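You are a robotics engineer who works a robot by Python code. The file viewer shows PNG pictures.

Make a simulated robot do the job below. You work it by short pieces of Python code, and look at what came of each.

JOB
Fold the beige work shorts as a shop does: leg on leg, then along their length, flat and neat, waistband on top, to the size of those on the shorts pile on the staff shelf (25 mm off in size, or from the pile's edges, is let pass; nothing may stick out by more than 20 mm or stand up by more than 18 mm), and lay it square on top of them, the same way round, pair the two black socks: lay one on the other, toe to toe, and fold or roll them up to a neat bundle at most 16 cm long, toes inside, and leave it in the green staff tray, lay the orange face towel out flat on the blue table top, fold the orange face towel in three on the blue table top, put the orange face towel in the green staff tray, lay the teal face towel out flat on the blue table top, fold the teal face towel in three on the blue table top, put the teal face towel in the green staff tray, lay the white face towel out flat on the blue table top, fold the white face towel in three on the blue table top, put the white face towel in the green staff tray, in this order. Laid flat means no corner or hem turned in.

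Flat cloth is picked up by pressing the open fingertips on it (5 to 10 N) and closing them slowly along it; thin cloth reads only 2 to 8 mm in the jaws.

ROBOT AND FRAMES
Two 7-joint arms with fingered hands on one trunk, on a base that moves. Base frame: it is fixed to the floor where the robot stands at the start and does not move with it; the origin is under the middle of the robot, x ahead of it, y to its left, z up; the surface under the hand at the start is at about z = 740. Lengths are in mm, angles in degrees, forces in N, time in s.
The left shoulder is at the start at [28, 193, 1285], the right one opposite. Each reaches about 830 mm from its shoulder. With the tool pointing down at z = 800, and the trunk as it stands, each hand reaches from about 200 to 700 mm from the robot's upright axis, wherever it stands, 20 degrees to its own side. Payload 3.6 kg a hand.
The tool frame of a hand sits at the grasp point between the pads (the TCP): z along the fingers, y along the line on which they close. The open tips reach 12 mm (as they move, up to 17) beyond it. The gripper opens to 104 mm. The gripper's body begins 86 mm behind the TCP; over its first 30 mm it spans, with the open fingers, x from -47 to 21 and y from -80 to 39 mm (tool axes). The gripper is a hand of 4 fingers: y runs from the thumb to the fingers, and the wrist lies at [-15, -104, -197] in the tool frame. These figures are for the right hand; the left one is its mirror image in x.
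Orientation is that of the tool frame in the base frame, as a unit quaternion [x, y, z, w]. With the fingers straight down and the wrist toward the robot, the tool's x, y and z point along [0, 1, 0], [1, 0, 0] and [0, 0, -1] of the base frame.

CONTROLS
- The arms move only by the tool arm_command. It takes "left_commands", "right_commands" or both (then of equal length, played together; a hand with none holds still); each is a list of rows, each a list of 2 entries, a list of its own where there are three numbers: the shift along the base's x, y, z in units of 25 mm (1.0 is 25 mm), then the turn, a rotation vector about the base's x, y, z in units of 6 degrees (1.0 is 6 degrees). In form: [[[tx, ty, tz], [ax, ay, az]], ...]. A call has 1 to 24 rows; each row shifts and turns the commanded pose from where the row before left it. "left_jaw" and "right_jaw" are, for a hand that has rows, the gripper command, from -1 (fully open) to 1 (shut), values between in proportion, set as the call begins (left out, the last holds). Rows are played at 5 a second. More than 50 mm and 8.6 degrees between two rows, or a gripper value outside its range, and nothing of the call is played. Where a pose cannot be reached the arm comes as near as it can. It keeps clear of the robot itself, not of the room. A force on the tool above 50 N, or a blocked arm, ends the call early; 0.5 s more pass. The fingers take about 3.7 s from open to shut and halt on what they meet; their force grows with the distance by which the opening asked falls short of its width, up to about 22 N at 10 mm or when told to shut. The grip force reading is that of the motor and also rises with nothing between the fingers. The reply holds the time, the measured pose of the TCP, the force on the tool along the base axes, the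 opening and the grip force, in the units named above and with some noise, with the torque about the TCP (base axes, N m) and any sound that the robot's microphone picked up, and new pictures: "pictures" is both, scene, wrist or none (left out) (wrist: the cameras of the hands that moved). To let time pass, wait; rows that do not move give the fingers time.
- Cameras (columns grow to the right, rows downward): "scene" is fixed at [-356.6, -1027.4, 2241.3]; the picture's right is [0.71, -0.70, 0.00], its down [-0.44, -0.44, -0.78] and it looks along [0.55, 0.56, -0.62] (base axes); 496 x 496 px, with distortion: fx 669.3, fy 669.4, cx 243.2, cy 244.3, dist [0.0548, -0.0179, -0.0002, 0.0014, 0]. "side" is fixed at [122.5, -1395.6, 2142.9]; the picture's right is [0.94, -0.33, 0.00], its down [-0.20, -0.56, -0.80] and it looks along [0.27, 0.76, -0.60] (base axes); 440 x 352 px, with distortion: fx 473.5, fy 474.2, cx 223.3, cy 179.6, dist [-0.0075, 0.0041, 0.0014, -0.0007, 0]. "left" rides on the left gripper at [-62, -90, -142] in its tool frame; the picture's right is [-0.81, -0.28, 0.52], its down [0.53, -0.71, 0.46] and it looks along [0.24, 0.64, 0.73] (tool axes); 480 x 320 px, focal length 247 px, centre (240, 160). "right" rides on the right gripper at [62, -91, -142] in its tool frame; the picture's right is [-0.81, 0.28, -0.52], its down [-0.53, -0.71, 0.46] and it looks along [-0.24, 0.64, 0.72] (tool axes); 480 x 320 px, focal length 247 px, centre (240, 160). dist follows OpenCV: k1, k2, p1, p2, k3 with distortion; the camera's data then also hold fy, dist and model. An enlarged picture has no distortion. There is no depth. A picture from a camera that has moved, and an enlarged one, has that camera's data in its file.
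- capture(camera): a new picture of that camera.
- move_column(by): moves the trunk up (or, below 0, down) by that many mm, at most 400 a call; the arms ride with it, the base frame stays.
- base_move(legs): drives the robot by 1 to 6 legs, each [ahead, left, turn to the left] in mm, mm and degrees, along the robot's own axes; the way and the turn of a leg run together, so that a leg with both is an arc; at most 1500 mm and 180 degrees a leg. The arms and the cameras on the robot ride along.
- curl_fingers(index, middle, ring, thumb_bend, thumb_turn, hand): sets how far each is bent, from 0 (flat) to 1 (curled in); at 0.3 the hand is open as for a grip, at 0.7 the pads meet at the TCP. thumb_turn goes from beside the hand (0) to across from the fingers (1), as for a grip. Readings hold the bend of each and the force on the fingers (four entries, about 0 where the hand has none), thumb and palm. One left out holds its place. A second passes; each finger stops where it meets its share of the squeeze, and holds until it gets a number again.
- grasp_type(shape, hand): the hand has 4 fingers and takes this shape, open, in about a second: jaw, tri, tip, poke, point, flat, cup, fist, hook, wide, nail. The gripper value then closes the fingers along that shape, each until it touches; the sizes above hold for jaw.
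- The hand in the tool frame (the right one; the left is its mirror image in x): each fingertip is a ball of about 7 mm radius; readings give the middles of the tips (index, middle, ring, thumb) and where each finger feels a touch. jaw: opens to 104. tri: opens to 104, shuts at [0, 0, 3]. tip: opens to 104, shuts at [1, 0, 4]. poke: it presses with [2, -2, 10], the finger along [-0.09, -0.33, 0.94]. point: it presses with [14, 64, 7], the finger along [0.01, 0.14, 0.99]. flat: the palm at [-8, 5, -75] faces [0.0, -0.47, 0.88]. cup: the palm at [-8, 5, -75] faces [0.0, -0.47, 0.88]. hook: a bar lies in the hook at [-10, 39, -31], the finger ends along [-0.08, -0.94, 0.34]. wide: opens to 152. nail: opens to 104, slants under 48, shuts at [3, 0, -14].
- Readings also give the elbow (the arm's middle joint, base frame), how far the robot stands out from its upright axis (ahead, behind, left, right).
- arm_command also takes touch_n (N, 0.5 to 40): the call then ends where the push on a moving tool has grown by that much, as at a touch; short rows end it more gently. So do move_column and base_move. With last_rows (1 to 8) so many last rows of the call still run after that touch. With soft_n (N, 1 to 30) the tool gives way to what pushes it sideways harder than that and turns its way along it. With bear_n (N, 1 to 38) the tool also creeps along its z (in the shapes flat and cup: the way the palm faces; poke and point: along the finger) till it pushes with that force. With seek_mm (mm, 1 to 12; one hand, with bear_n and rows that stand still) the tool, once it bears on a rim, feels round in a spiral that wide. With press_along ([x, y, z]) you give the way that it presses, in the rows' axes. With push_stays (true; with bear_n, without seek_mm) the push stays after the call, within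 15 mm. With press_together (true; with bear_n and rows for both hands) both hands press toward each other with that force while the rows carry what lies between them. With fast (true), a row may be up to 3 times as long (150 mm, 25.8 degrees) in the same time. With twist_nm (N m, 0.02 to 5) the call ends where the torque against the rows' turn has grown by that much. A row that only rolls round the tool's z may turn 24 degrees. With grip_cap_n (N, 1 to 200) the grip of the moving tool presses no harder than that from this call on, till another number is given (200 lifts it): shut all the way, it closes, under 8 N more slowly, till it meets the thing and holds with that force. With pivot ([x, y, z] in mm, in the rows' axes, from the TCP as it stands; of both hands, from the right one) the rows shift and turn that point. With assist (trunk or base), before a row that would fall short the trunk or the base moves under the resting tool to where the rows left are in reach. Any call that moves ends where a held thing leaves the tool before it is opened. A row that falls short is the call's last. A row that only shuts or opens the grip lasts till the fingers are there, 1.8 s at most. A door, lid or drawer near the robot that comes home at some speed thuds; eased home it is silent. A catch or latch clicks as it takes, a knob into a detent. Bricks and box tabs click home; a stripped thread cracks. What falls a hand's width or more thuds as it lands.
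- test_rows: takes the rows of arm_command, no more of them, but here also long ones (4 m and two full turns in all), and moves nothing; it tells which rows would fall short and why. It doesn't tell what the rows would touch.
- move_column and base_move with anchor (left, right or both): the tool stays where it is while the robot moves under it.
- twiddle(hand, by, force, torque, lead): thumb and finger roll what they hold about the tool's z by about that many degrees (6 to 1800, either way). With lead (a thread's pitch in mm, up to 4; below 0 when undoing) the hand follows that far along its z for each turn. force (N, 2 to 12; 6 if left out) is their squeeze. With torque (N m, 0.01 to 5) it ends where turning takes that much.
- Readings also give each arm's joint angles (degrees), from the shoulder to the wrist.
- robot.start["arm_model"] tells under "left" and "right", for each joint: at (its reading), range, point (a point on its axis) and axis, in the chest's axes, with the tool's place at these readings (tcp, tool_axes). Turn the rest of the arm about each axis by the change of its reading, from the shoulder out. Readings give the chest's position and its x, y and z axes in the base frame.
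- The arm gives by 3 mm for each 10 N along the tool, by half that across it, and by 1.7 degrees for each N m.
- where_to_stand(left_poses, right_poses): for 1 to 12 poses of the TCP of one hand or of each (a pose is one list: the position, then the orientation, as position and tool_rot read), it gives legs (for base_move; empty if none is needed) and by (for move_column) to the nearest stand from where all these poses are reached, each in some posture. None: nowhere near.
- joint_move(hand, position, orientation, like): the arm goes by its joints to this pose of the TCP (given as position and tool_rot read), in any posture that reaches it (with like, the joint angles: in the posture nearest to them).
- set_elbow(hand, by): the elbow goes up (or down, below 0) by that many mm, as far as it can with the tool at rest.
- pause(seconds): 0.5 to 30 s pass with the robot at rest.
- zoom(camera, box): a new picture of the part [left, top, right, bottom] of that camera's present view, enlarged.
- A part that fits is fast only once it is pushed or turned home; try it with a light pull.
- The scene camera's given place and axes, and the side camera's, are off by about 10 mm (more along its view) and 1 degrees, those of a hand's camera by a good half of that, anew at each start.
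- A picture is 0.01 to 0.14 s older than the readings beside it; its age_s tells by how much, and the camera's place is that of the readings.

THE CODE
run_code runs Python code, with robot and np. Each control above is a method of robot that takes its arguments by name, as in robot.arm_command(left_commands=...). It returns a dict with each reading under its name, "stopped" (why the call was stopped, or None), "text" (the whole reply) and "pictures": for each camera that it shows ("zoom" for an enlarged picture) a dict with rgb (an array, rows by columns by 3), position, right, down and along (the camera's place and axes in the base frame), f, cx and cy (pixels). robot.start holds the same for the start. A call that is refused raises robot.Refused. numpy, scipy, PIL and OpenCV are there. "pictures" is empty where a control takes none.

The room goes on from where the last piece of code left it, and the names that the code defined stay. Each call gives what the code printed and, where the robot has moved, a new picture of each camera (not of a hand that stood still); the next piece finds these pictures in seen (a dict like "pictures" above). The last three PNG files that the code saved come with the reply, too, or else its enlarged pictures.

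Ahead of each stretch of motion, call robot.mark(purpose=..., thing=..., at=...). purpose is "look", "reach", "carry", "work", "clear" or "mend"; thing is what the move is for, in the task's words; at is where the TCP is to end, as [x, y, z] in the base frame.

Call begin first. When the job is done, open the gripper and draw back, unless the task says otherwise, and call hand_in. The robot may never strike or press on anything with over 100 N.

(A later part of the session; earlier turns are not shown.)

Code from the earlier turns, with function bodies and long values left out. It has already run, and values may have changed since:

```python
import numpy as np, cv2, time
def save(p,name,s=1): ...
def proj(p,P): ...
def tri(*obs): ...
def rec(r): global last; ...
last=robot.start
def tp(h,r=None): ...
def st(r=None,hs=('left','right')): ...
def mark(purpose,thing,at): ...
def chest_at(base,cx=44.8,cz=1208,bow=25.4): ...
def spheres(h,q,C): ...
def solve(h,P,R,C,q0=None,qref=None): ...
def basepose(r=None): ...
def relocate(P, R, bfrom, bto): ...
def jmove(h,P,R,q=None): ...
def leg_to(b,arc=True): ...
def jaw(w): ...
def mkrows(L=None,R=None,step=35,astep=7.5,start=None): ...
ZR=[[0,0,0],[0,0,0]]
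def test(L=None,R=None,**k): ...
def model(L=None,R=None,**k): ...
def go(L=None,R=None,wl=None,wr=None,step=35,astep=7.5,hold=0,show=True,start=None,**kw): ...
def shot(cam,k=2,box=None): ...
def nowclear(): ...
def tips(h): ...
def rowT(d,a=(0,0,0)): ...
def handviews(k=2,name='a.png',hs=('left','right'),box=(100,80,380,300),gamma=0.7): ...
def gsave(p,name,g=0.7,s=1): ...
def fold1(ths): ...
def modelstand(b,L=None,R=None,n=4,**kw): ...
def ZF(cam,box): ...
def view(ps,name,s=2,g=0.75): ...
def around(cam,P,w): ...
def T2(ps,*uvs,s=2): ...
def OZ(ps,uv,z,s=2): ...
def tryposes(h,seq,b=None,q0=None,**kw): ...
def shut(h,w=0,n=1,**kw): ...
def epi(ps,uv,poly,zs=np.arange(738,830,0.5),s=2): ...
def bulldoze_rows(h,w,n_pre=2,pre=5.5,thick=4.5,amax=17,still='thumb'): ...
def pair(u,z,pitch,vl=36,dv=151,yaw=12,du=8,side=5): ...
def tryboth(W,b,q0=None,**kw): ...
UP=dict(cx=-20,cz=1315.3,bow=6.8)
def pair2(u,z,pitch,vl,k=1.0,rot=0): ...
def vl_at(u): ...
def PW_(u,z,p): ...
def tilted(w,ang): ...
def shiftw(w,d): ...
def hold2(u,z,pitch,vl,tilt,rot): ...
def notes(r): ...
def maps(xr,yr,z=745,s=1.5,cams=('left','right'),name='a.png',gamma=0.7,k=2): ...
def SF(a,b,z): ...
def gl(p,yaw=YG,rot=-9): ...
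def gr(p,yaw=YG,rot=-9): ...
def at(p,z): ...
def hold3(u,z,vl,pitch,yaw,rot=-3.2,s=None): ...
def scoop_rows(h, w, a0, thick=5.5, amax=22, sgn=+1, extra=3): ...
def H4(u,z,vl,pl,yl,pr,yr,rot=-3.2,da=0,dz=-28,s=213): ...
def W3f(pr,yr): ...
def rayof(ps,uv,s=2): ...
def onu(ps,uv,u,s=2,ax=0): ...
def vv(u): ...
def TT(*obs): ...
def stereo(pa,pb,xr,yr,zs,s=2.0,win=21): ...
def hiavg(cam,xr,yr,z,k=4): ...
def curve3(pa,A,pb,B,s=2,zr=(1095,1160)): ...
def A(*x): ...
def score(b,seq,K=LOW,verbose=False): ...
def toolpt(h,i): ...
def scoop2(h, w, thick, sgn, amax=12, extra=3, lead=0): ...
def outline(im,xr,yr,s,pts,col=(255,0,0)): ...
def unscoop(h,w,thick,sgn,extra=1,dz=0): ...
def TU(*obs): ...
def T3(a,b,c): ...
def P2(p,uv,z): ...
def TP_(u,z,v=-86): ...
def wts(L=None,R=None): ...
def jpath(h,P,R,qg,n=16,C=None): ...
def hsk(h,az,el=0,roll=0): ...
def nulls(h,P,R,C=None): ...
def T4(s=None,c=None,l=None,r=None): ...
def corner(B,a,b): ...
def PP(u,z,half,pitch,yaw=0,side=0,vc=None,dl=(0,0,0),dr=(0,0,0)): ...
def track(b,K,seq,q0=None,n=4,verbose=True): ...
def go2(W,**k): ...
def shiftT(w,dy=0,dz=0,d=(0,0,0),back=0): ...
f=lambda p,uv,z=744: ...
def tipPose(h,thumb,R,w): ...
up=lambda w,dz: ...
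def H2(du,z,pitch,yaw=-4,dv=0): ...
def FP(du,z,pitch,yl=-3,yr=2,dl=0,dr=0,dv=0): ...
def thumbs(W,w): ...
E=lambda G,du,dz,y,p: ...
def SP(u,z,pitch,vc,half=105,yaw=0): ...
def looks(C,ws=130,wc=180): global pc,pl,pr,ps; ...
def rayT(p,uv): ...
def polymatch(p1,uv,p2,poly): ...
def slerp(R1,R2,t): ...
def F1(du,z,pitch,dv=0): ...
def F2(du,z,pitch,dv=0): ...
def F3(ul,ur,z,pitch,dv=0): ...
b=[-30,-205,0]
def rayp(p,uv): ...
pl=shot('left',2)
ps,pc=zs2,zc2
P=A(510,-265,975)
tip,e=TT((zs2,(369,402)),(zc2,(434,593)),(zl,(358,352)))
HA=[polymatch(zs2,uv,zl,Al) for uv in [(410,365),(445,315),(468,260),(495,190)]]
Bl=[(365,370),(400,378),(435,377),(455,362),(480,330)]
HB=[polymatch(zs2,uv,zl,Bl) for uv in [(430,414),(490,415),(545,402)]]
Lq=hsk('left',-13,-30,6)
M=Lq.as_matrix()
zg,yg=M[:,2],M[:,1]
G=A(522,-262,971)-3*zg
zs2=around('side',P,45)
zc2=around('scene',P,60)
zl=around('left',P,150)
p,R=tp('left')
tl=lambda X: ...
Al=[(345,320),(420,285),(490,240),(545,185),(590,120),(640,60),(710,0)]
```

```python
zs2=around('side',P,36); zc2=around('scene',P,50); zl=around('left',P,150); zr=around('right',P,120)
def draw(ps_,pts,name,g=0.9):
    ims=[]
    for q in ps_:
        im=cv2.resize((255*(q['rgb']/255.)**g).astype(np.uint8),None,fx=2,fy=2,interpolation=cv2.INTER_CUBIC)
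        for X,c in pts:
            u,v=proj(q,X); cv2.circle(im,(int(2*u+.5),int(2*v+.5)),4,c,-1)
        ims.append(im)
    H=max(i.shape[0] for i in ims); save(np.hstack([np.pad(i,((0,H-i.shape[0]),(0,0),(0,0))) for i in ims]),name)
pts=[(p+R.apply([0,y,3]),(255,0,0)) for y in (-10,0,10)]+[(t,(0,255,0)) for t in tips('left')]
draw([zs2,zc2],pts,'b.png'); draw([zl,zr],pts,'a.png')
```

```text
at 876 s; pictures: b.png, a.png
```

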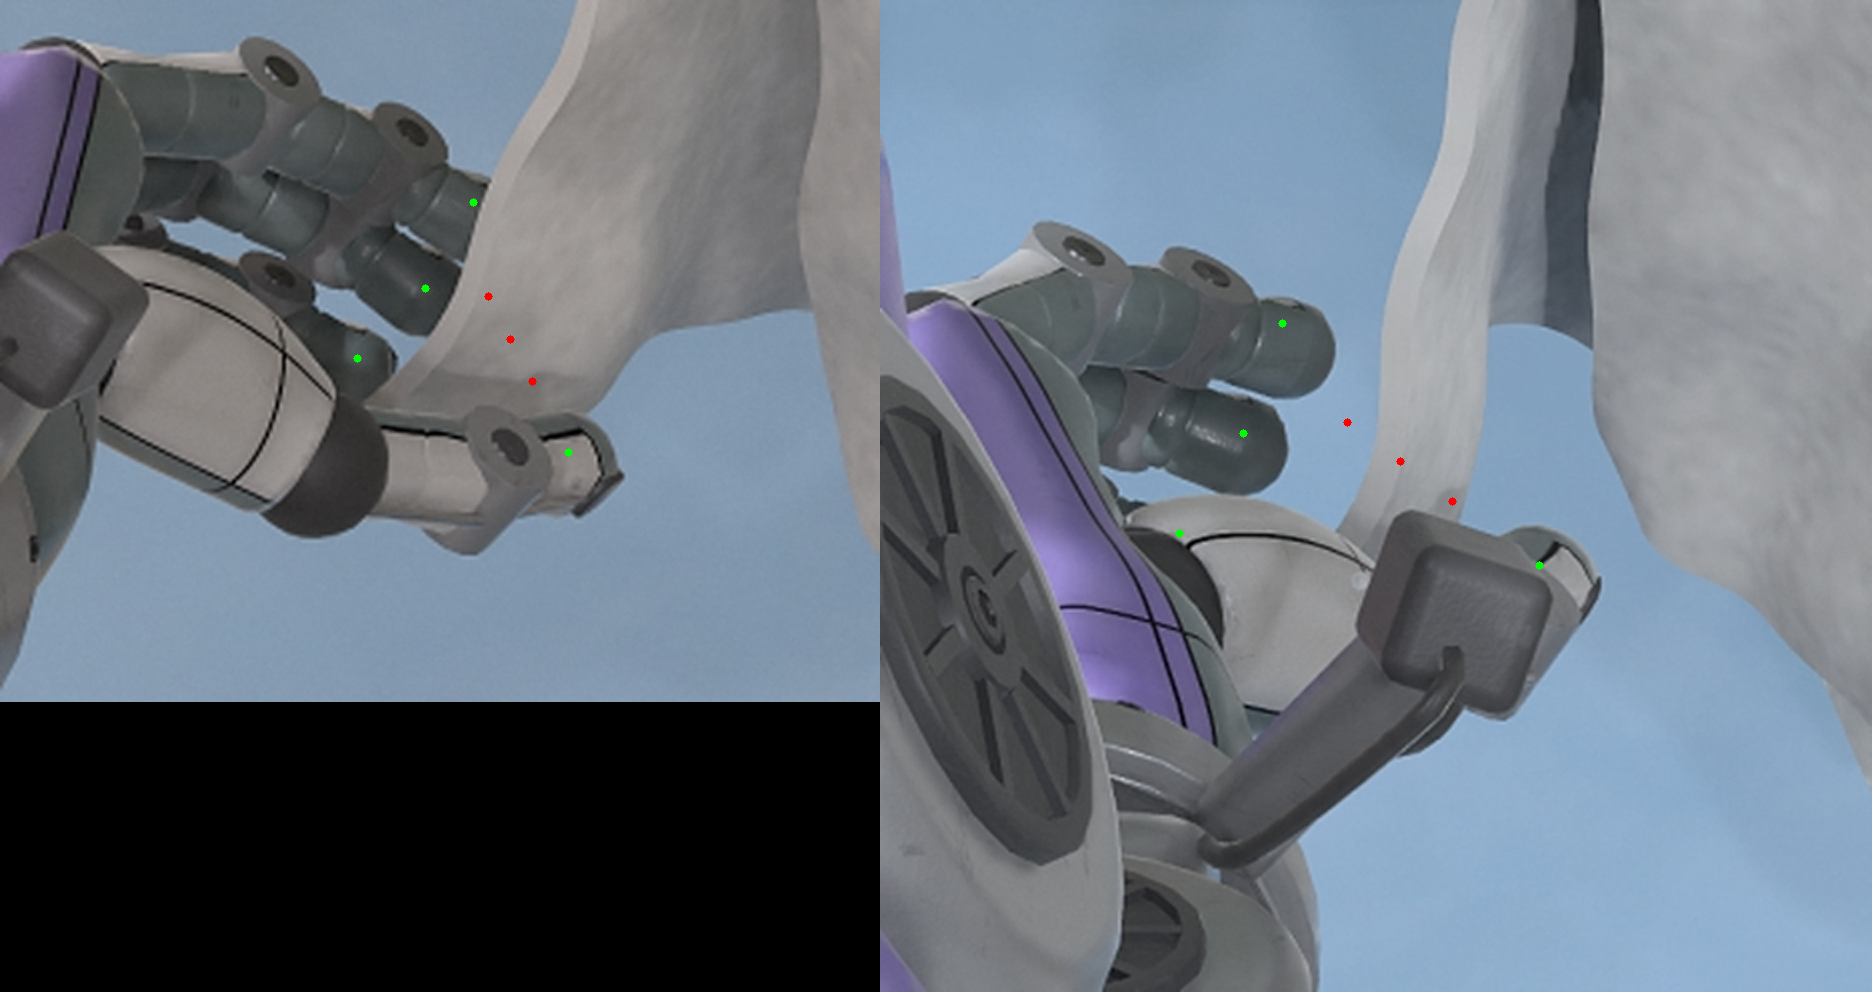

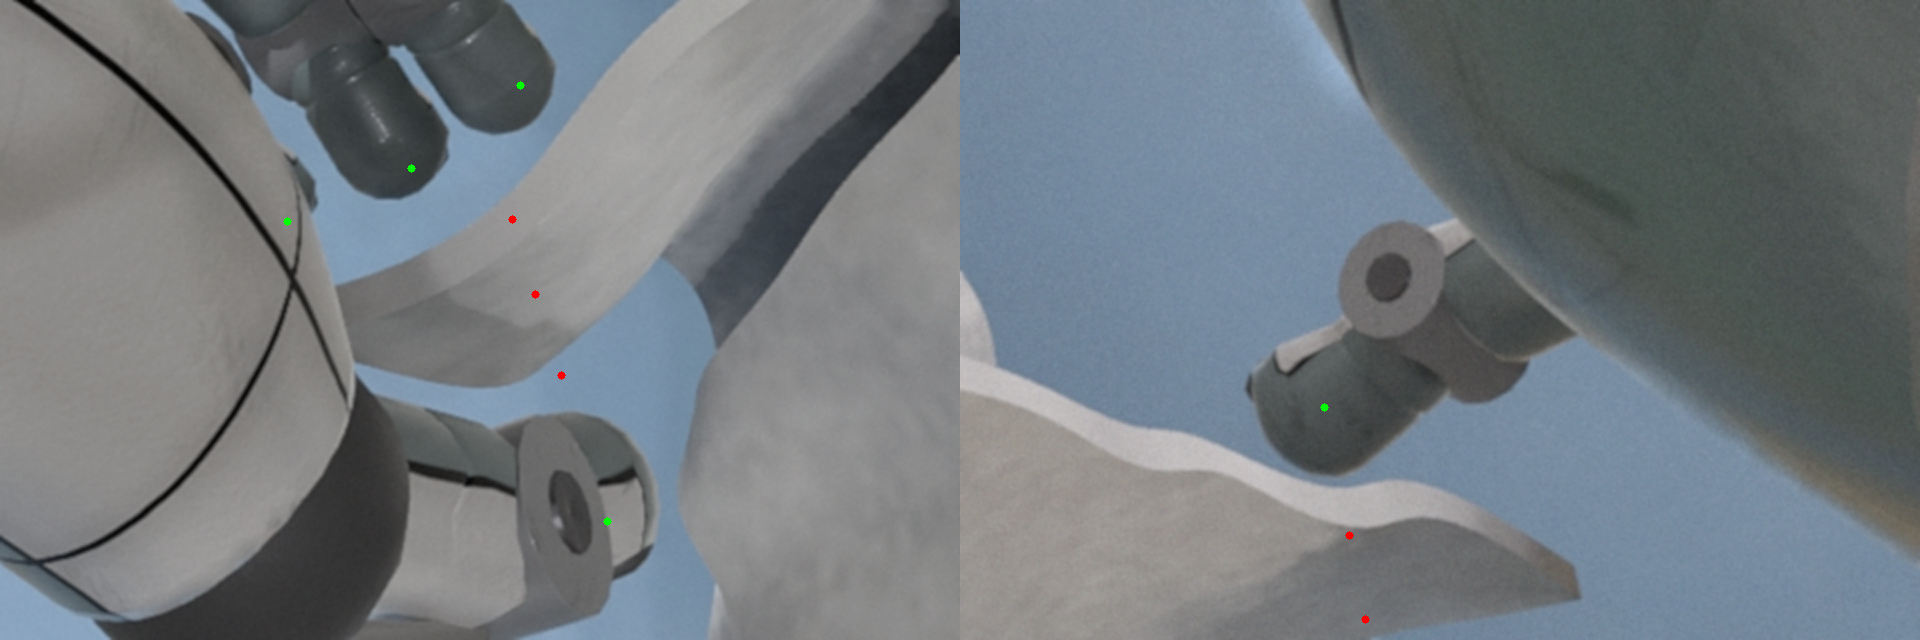

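```python
r=go(L=[(G+6*zg+1.5*M[:,0],Lq)],step=8,show=False)
r=rec(robot.arm_command(left_commands=[ZR]*8,left_jaw=1)); st()
zs2=around('side',P,45); zc2=around('scene',P,60); zl=around('left',P,150); view([zs2,zc2],'b.png',2,0.9); view([zl],'a.png',2,0.9)
VC=-205
cur=(tp('left'),tp('right')); End=PP(570,1090,112,52,0,10)
seq=[cur]+[tuple((cur[i][0]*(1-t)+End[i][0]*t,slerp(cur[i][1],End[i][1],t)) for i in (0,1)) for t in (0.25,0.5,0.75,1)]
track(b,UP,seq); print([round(np.linalg.norm(s[0][0]-s[1][0])) for s in seq]); print([score(b,[s],UP)['arms'] for s in seq])
```

```text
t 881.0 stopped None | base [ -29.7 -205.2] 0.2 chest [ -45.  -203.7 1315.2] bow 6.9 [-536.0, 1.0]
  left [ 524.2 -262.5  968.3] y [0.27, 0.96, 0.09] z [0.84, -0.19, -0.5] F [1.5 1.1 0.9] w 0.0 gf 21.7 ff [0.1, 0.1, 0.1, 0.1, 0.1, 0.0] 
     el [ 174.6  -75.3 1081. ] q [45.6, -6.9, -68.2, 64.9, -36.7, -88.4, 158.1]
  right [ 575.4 -295.4 1159.6] y [-0.42, -0.91, -0.0] z [0.76, -0.35, -0.54] F [1.  2.4 1.5] w 0.0 gf 22.3 ff [0.0, 0.0, 0.0, 0.0, 0.0, 0.0] 
     el [ 245.5 -305.1 1182. ] q [66.7, -13.4, -38.7, 55.2, -41.3, -115.0, 148.5]
offsets [0, 880, 1872]
offsets [0, 960]
[46, -7, -68, 64, -36, -88, 158] e0 shelf9:198 b102 | [67, -15, -36, 52, -43, -113, 149] e0 tray10:148 b112
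[49, 5, -72, 77, -36, -87, 143] e0 shelf9:170 b133 | [55, -5, -44, 72, -50, -104, 129] e0 tray9:144 b141
[53, 17, -76, 88, -34, -82, 130] e0 shelf9:148 b164 | [50, 9, -52, 87, -46, -91, 116] e0 tray9:137 b148
[59, 29, -79, 96, -32, -74, 119] e0 shelf9:132 b186 | [48, 23, -58, 97, -40, -75, 106] e0 tray9:128 b165
[65, 40, -83, 101, -30, -62, 109] e0 tray9:120 b192 | [51, 36, -64, 101, -33, -55, 97] e0 tray9:120 b186
[201, 169, 162, 183, 224]
[17, -15, -23, -4, 55]
at 882 s; pictures: scene, left, side, b.png, a.png
```

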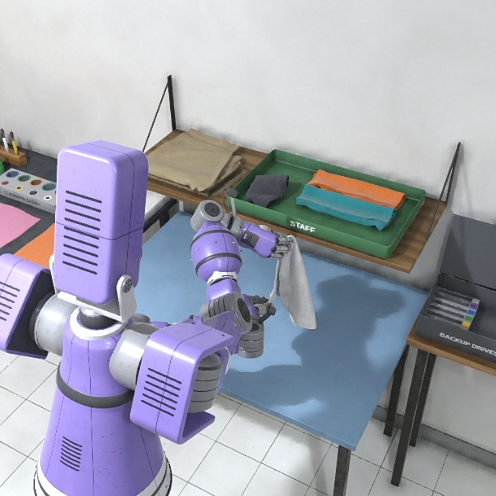

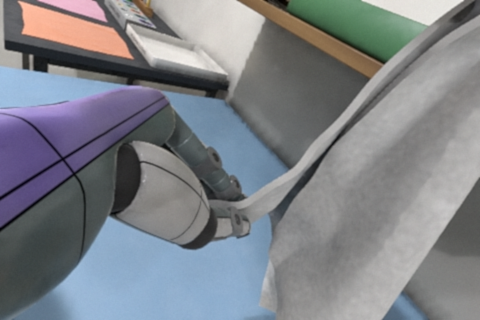

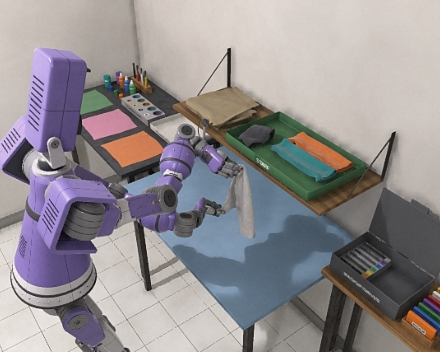

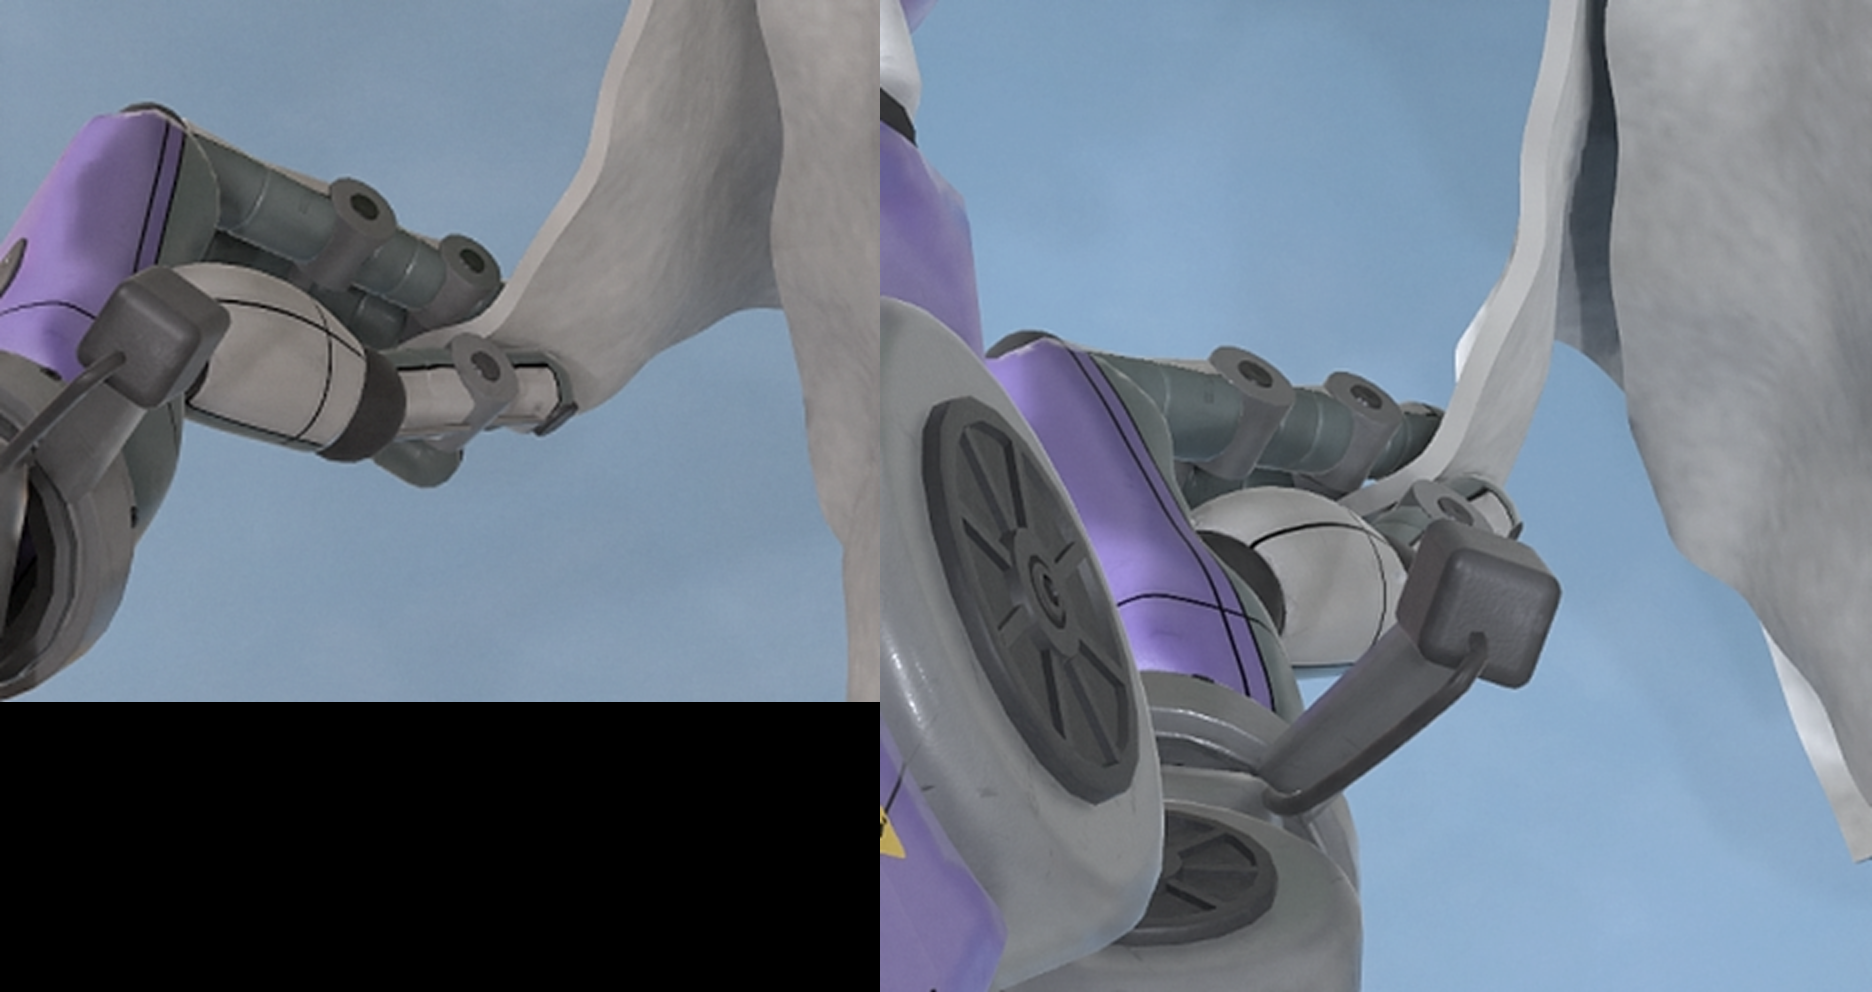

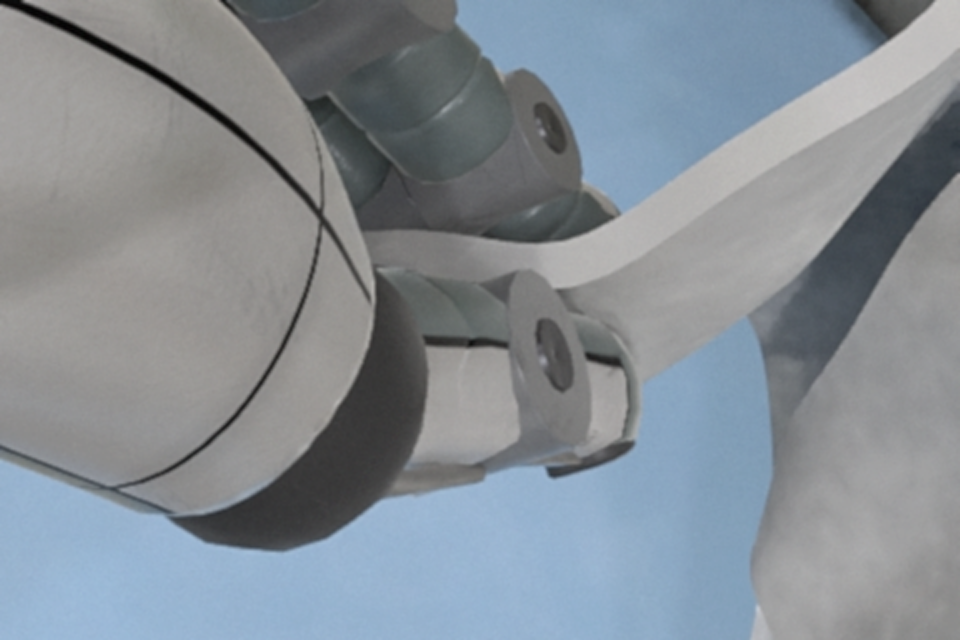

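```python
def W(Lp,tl_,Rp,tr_): return ((A(*Lp),slerp(cur[0][1],End[0][1],tl_)),(A(*Rp),slerp(cur[1][1],End[1][1],tr_)))
seq=[W((533,-208,972),0.2,(575,-322,1150),0.35),W((548,-152,1003),0.5,(573,-327,1125),0.65),W((562,-112,1050),0.8,(571,-322,1105),0.88),End]
track(b,UP,[cur]+seq); print([round(np.linalg.norm(s[0][0]-s[1][0])) for s in seq]); print([score(b,[s],UP)['arms'] for s in seq])
t=test(L=[s[0] for s in seq],R=[s[1] for s in seq])
```

```text
[46, -7, -68, 64, -36, -88, 158] e0 shelf9:198 b102 | [67, -15, -36, 52, -43, -113, 149] e0 tray10:148 b112
[47, 5, -72, 75, -37, -85, 149] e0 shelf9:182 b127 | [53, 4, -48, 82, -46, -100, 121] e0 tray9:142 b151
[51, 20, -77, 87, -36, -79, 134] e0 shelf9:151 b163 | [49, 21, -55, 96, -41, -82, 109] e0 tray9:131 b164
[59, 33, -81, 96, -33, -70, 120] e0 shelf9:128 b190 | [50, 32, -61, 101, -35, -65, 101] e0 tray9:124 b179
[65, 40, -83, 101, -30, -62, 109] e0 tray9:120 b192 | [52, 37, -64, 101, -32, -55, 97] e0 tray9:120 b187
[216, 215, 217, 224]
[-5, 16, 22, 55]
test 14 every row is in reach
left fingertips at the last pose, as now bent (base frame): [[579.0, 74.0, 1092.0], [572.0, 89.0, 1086.0], [564.0, 104.0, 1085.0], [569.0, 75.0, 1080.0]]
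right fingertips at the last pose, as now bent (base frame): [[640.0, -128.0, 1091.0], [644.0, -143.0, 1086.0], [646.0, -162.0, 1085.0], [634.0, -135.0, 1082.0]]
at 882 s; pictures: scene, side
```

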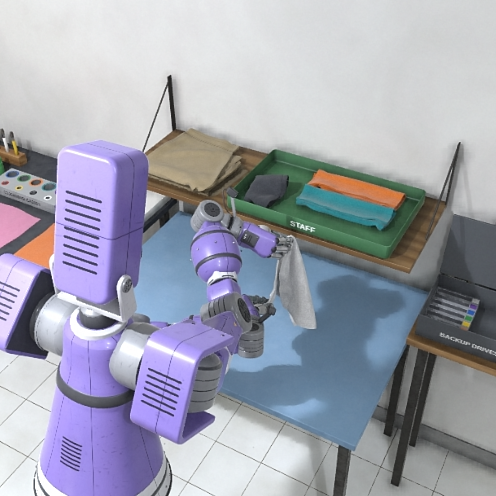

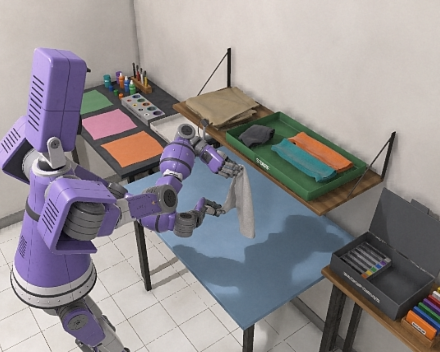

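```python
def armsep(b,K,seq,n=4):
    C=chest_at(b,**K); q={h:np.array(last[h+'_joint angles']) for h in ('left','right')}; out=[]
    for s0,s1 in zip(seq[:-1],seq[1:]):
        for t in np.linspace(0,1,n+1)[1:]:
            S={}
            for i,h in enumerate(('left','right')):
                q[h],e=solve(h,s0[i][0]*(1-t)+s1[i][0]*t,slerp(s0[i][1],s1[i][1],t),C,q[h],q[h]); S[h]=spheres(h,q[h],C)
            D=np.linalg.norm(S['left'][0][:,None]-S['right'][0][None],axis=2)-S['left'][1][:,None]-S['right'][1][None]
            out.append((round(D.min()),)+tuple(int(a) for a in np.unravel_index(D.argmin(),D.shape)))
    print(out)
armsep(b,UP,[cur]+seq)
seq2=[W((533,-215,968),0.15,(575,-325,1155),0.5),W((548,-158,995),0.45,(573,-332,1128),0.8),W((562,-115,1045),0.78,(571,-326,1105),0.95),End]
armsep(b,UP,[cur]+seq2); print([round(np.linalg.norm(s[0][0]-s[1][0])) for s in seq2])
```

```text
[(16, 4, 3), (13, 4, 4), (12, 5, 4), (3, 5, 4), (3, 5, 4), (17, 5, 4), (17, 11, 5), (15, 11, 5), (19, 11, 5), (25, 11, 11), (18, 11, 11), (22, 11, 11), (26, 11, 11), (33, 11, 11), (43, 11, 11), (55, 11, 11)]
[(13, 4, 3), (6, 4, 4), (3, 5, 4), (8, 5, 4), (22, 5, 4), (30, 11, 5), (29, 11, 5), (40, 11, 5), (32, 11, 11), (25, 11, 11), (25, 11, 11), (32, 11, 11), (34, 11, 11), (39, 11, 11), (46, 11, 11), (55, 11, 11)]
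[221, 220, 220, 224]
at 882 s; pictures: none, as the robot has not moved
```

```python
seq3=[((A(530,-218,968),hsk('left',-24,-19,10)),(A(575,-322,1157),slerp(cur[1][1],End[1][1],0.42))),
      ((A(546,-160,995),slerp(hsk('left',-24,-19,10),End[0][1],0.4)),(A(573,-332,1128),slerp(cur[1][1],End[1][1],0.8))),W((562,-115,1045),0.78,(571,-326,1105),0.95),End]
armsep(b,UP,[cur]+seq3); print([round(np.linalg.norm(s[0][0]-s[1][0])) for s in seq3]); track(b,UP,[cur]+seq3)
t=test(L=[s[0] for s in seq3],R=[s[1] for s in seq3])
```

```text
[(25, 4, 3), (30, 4, 4), (23, 11, 4), (27, 11, 4), (39, 11, 4), (34, 11, 5), (36, 11, 5), (53, 11, 5), (44, 11, 11), (35, 11, 11), (30, 11, 11), (32, 11, 11), (34, 11, 11), (39, 11, 11), (46, 11, 11), (55, 11, 11)]
[220, 219, 220, 224]
[46, -7, -68, 64, -36, -88, 158] e0 shelf9:198 b102 | [67, -15, -36, 52, -43, -113, 149] e0 tray10:148 b112
[42, 9, -71, 76, -47, -73, 166] e0 shelf9:189 b118 | [53, 7, -50, 87, -44, -97, 117] e0 tray9:142 b157
[47, 22, -75, 86, -43, -70, 145] e0 shelf9:154 b156 | [50, 30, -58, 102, -35, -72, 102] e0 tray9:127 b179
[56, 31, -78, 95, -35, -69, 119] e0 shelf9:129 b187 | [52, 36, -63, 102, -32, -59, 98] e0 tray9:121 b186
[64, 40, -81, 101, -30, -61, 108] e0 tray9:120 b193 | [52, 37, -64, 101, -32, -55, 97] e0 tray9:120 b187
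test 16 every row is in reach
left fingertips at the last pose, as now bent (base frame): [[579.0, 74.0, 1091.0], [572.0, 89.0, 1085.0], [564.0, 105.0, 1085.0], [570.0, 76.0, 1079.0]]
right fingertips at the last pose, as now bent (base frame): [[641.0, -128.0, 1091.0], [645.0, -143.0, 1086.0], [646.0, -161.0, 1084.0], [635.0, -135.0, 1082.0]]
at 882 s; pictures: scene, side
```

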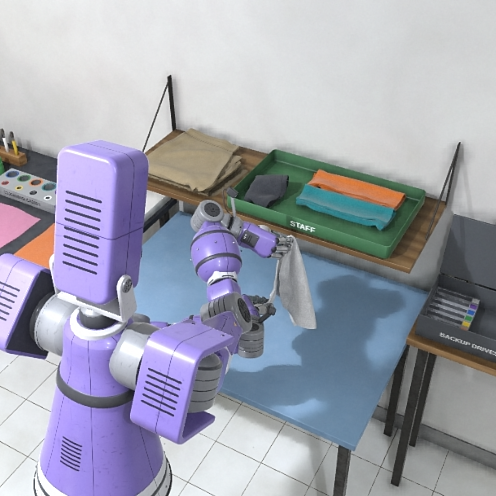

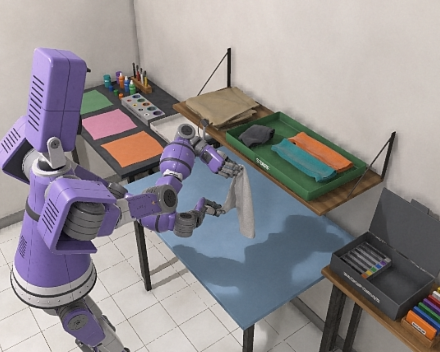

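```python
End=PP(570,1130,112,52,0,10)
seq3=seq3[:1]+[((A(546,-160,1005),seq3[1][0][1]),(A(573,-332,1140),seq3[1][1][1])),W((562,-113,1070),0.78,(571,-326,1132),0.95),End]
mark('work','white face towel',End[0][0])
r=go2(seq3,astep=6,step=25,hold=2)
P=A(570,-205,1010); looks(P,130,170)
```

```text
t 886.6 stopped None | base [ -29.7 -205.2] 0.2 chest [ -45.  -203.6 1315.1] bow 6.9 [-536.0, 1.0]
  left [ 568.7  -92.6 1129.7] y [0.61, 0.14, 0.78] z [0.79, -0.11, -0.6] F [1.3 1.2 0.5] w 0.0 gf 22.2 ff [0.1, 0.0, 0.0, 0.0, 0.1, 0.0] 
     el [ 202.2  175.6 1206. ] q [71.2, 41.8, -84.7, 106.3, -23.7, -64.4, 106.6]
  right [ 570.7 -316.8 1129.6] y [0.62, -0.14, 0.78] z [0.79, 0.11, -0.61] F [1.3 1.4 1.1] w 0.0 gf 21.4 ff [0.0, 0.0, 0.1, 0.1, 0.0, 0.0] 
     el [ 190.1 -578.9 1175. ] q [62.2, 40.8, -72.9, 106.1, -25.0, -61.2, 99.0]
offsets [0, 880, 1872]
offsets [0, 960, 1920]
at 891 s; pictures: scene, right, left, side, b.png, a.png
```

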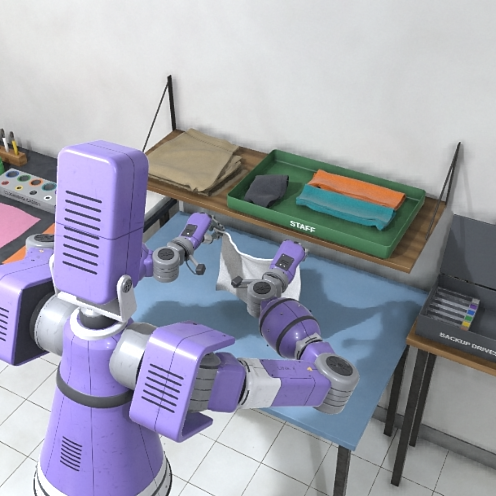

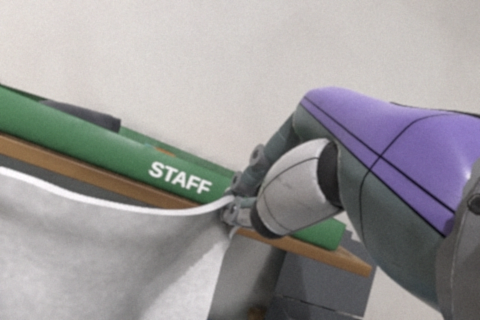

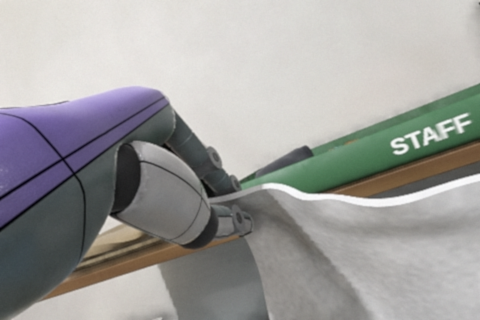

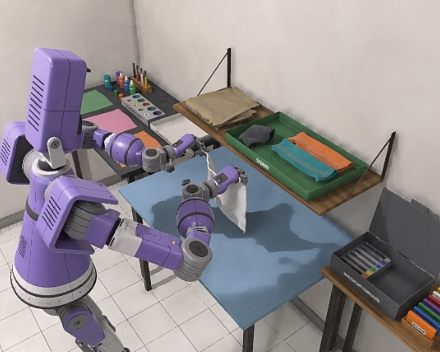

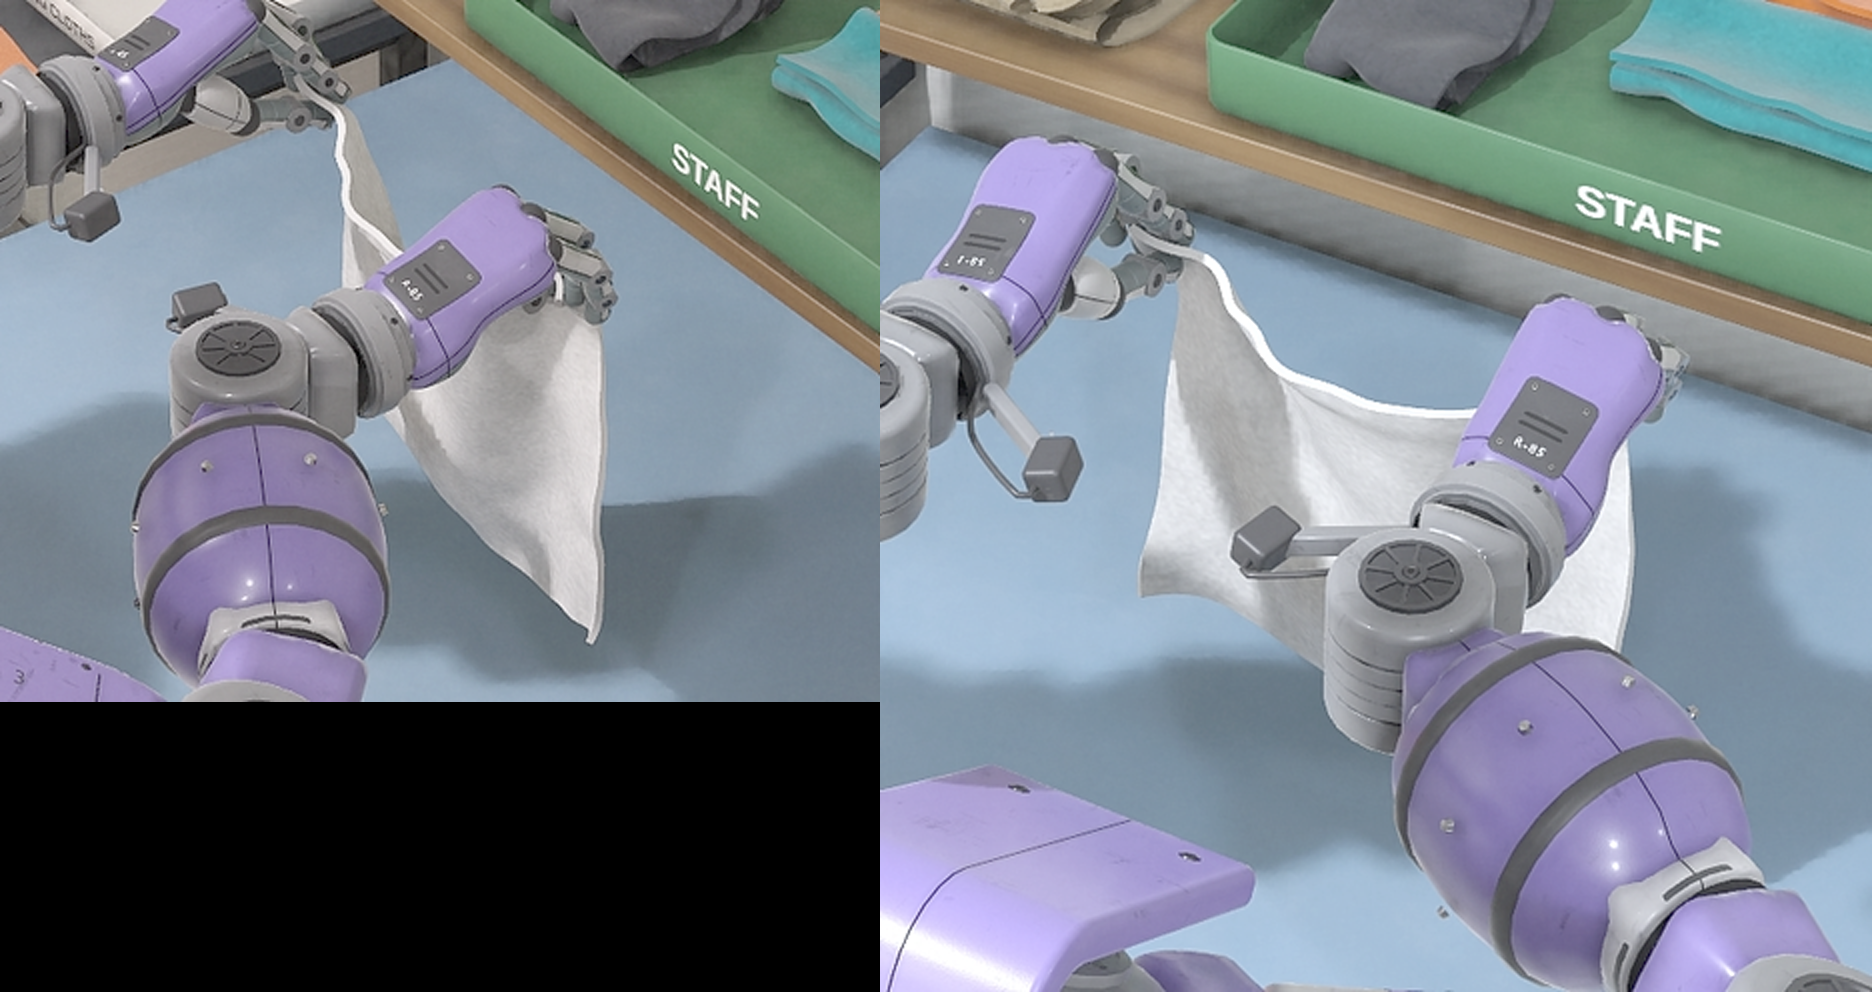

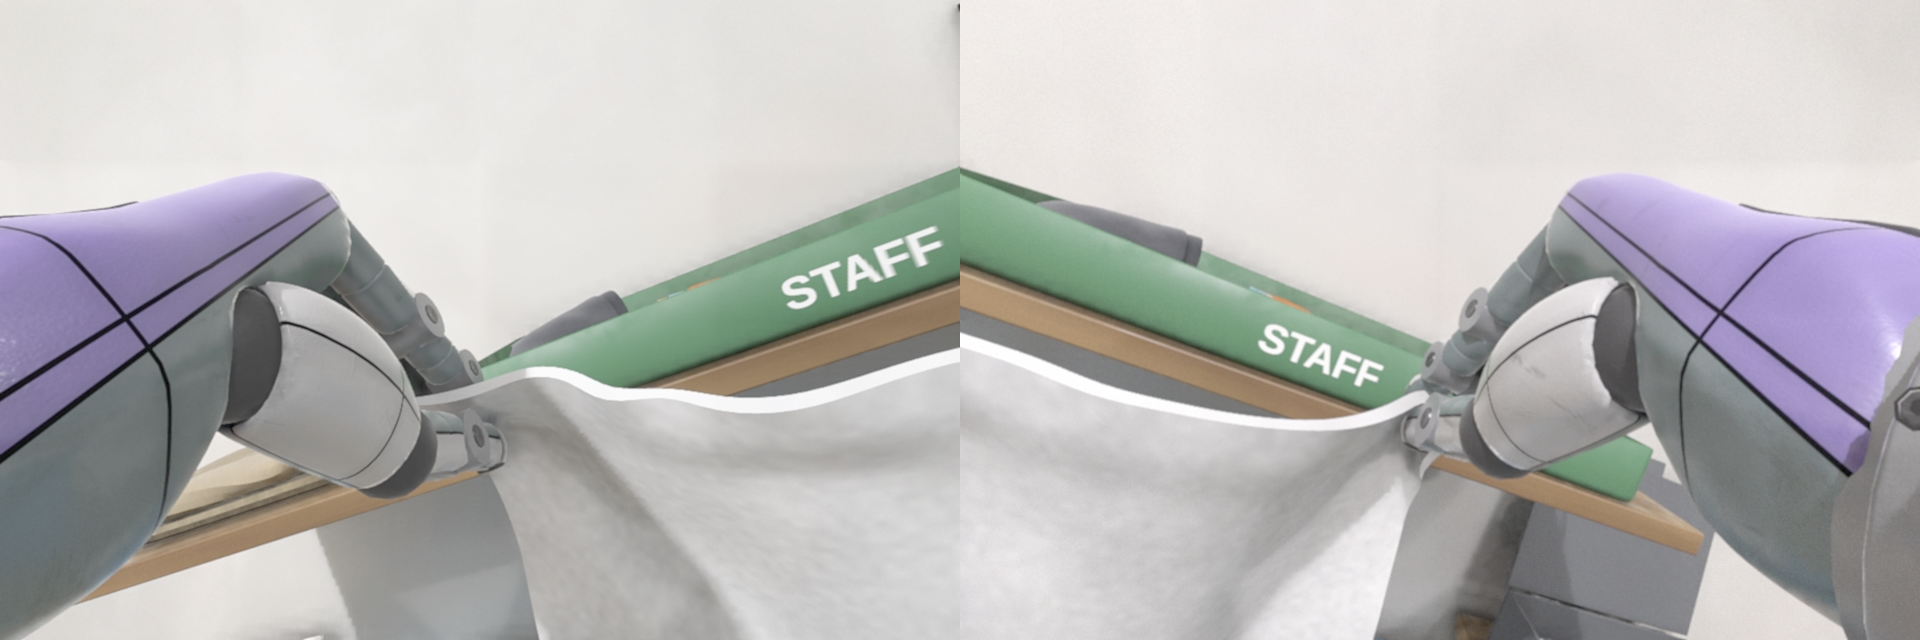

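```python
def onu(p,uv,u):
    a,d=rayp(p,uv); return a+d*(u-a[0])/d[0]
def pm(p1,uv,p2,poly):
    k2=2 if p2['rgb'].shape[1]<900 else 1
    return min(((tri((p1,(uv[0]/2,uv[1]/2)),(p2,(np.array(a)*(1-t)+np.array(b_)*t)/k2))) for a,b_ in zip(poly[:-1],poly[1:]) for t in np.linspace(0,1,20)),key=lambda o:np.sum(o[1]))[0]
Hl=[(470,385),(510,375),(545,372),(580,385),(610,394),(660,396),(720,404),(770,406),(830,395),(900,372),(960,355)]
H=[pm(pc,uv,pl,Hl) for uv in [(305,252),(330,260),(350,295),(375,330),(400,370),(440,385),(490,405),(540,412),(590,415)]]
print(np.round(H))
for u in (560,575,590): print(u,np.round(onu(ps,(592,642),u)),np.round(onu(pc,(262,596),u)))
```

```text
[[ 549. -117. 1144.]
 [ 554. -127. 1139.]
 [ 546. -142. 1129.]
 [ 536. -161. 1123.]
 [ 519. -183. 1121.]
 [ 518. -205. 1121.]
 [ 535. -220. 1110.]
 [ 557. -233. 1099.]
 [ 580. -246. 1089.]]
560 [ 560. -361.  905.] [560. -74. 901.]
575 [ 575. -343.  883.] [575. -65. 884.]
590 [ 590. -325.  861.] [590. -55. 867.]
at 891 s; pictures: none, as the robot has not moved
```

```python
mark('carry','white face towel',(655,-85,1026))
r=go2([PP(570,1130,121,52,0,10)],step=8,show=False)
r=rec(robot.base_move(legs=[leg_to([55,-202,0])])); print(notes(r),r['stopped'])
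if not r['stopped']:
    r=rec(robot.move_column(by=-104)); print(notes(r),r['stopped'])
st()
P=A(655,-205,900); looks(P,130,170)
```

```text
[] None
[] None
t 897.0 stopped None | base [  58.2 -202.4] -0.2 chest [ 103.6 -201.  1209.2] bow 25.3 [-432.0, 104.0]
  left [ 657.5  -82.6 1028.3] y [0.62, 0.13, 0.77] z [0.78, -0.11, -0.61] F [1.1 0.9 0.5] w 0.0 gf 21.6 ff [0.1, 0.1, 0.1, 0.1, 0.0, 0.0] 
     el [237.9 100.9 931. ] q [43.6, 22.8, -27.8, 120.7, -23.7, -51.9, 55.3]
  right [ 656.6 -325.4 1028. ] y [0.61, -0.13, 0.78] z [0.79, 0.1, -0.61] F [1.1 1.1 0.9] w 0.0 gf 21.9 ff [0.0, 0.0, 0.0, 0.1, 0.0, 0.0] 
     el [ 227.6 -486.8  921. ] q [40.9, 19.5, -23.7, 121.0, -22.8, -49.7, 49.8]
offsets [0, 880, 1872]
offsets [0, 960, 1920]
at 899 s; pictures: scene, right, left, side, b.png, a.png
```

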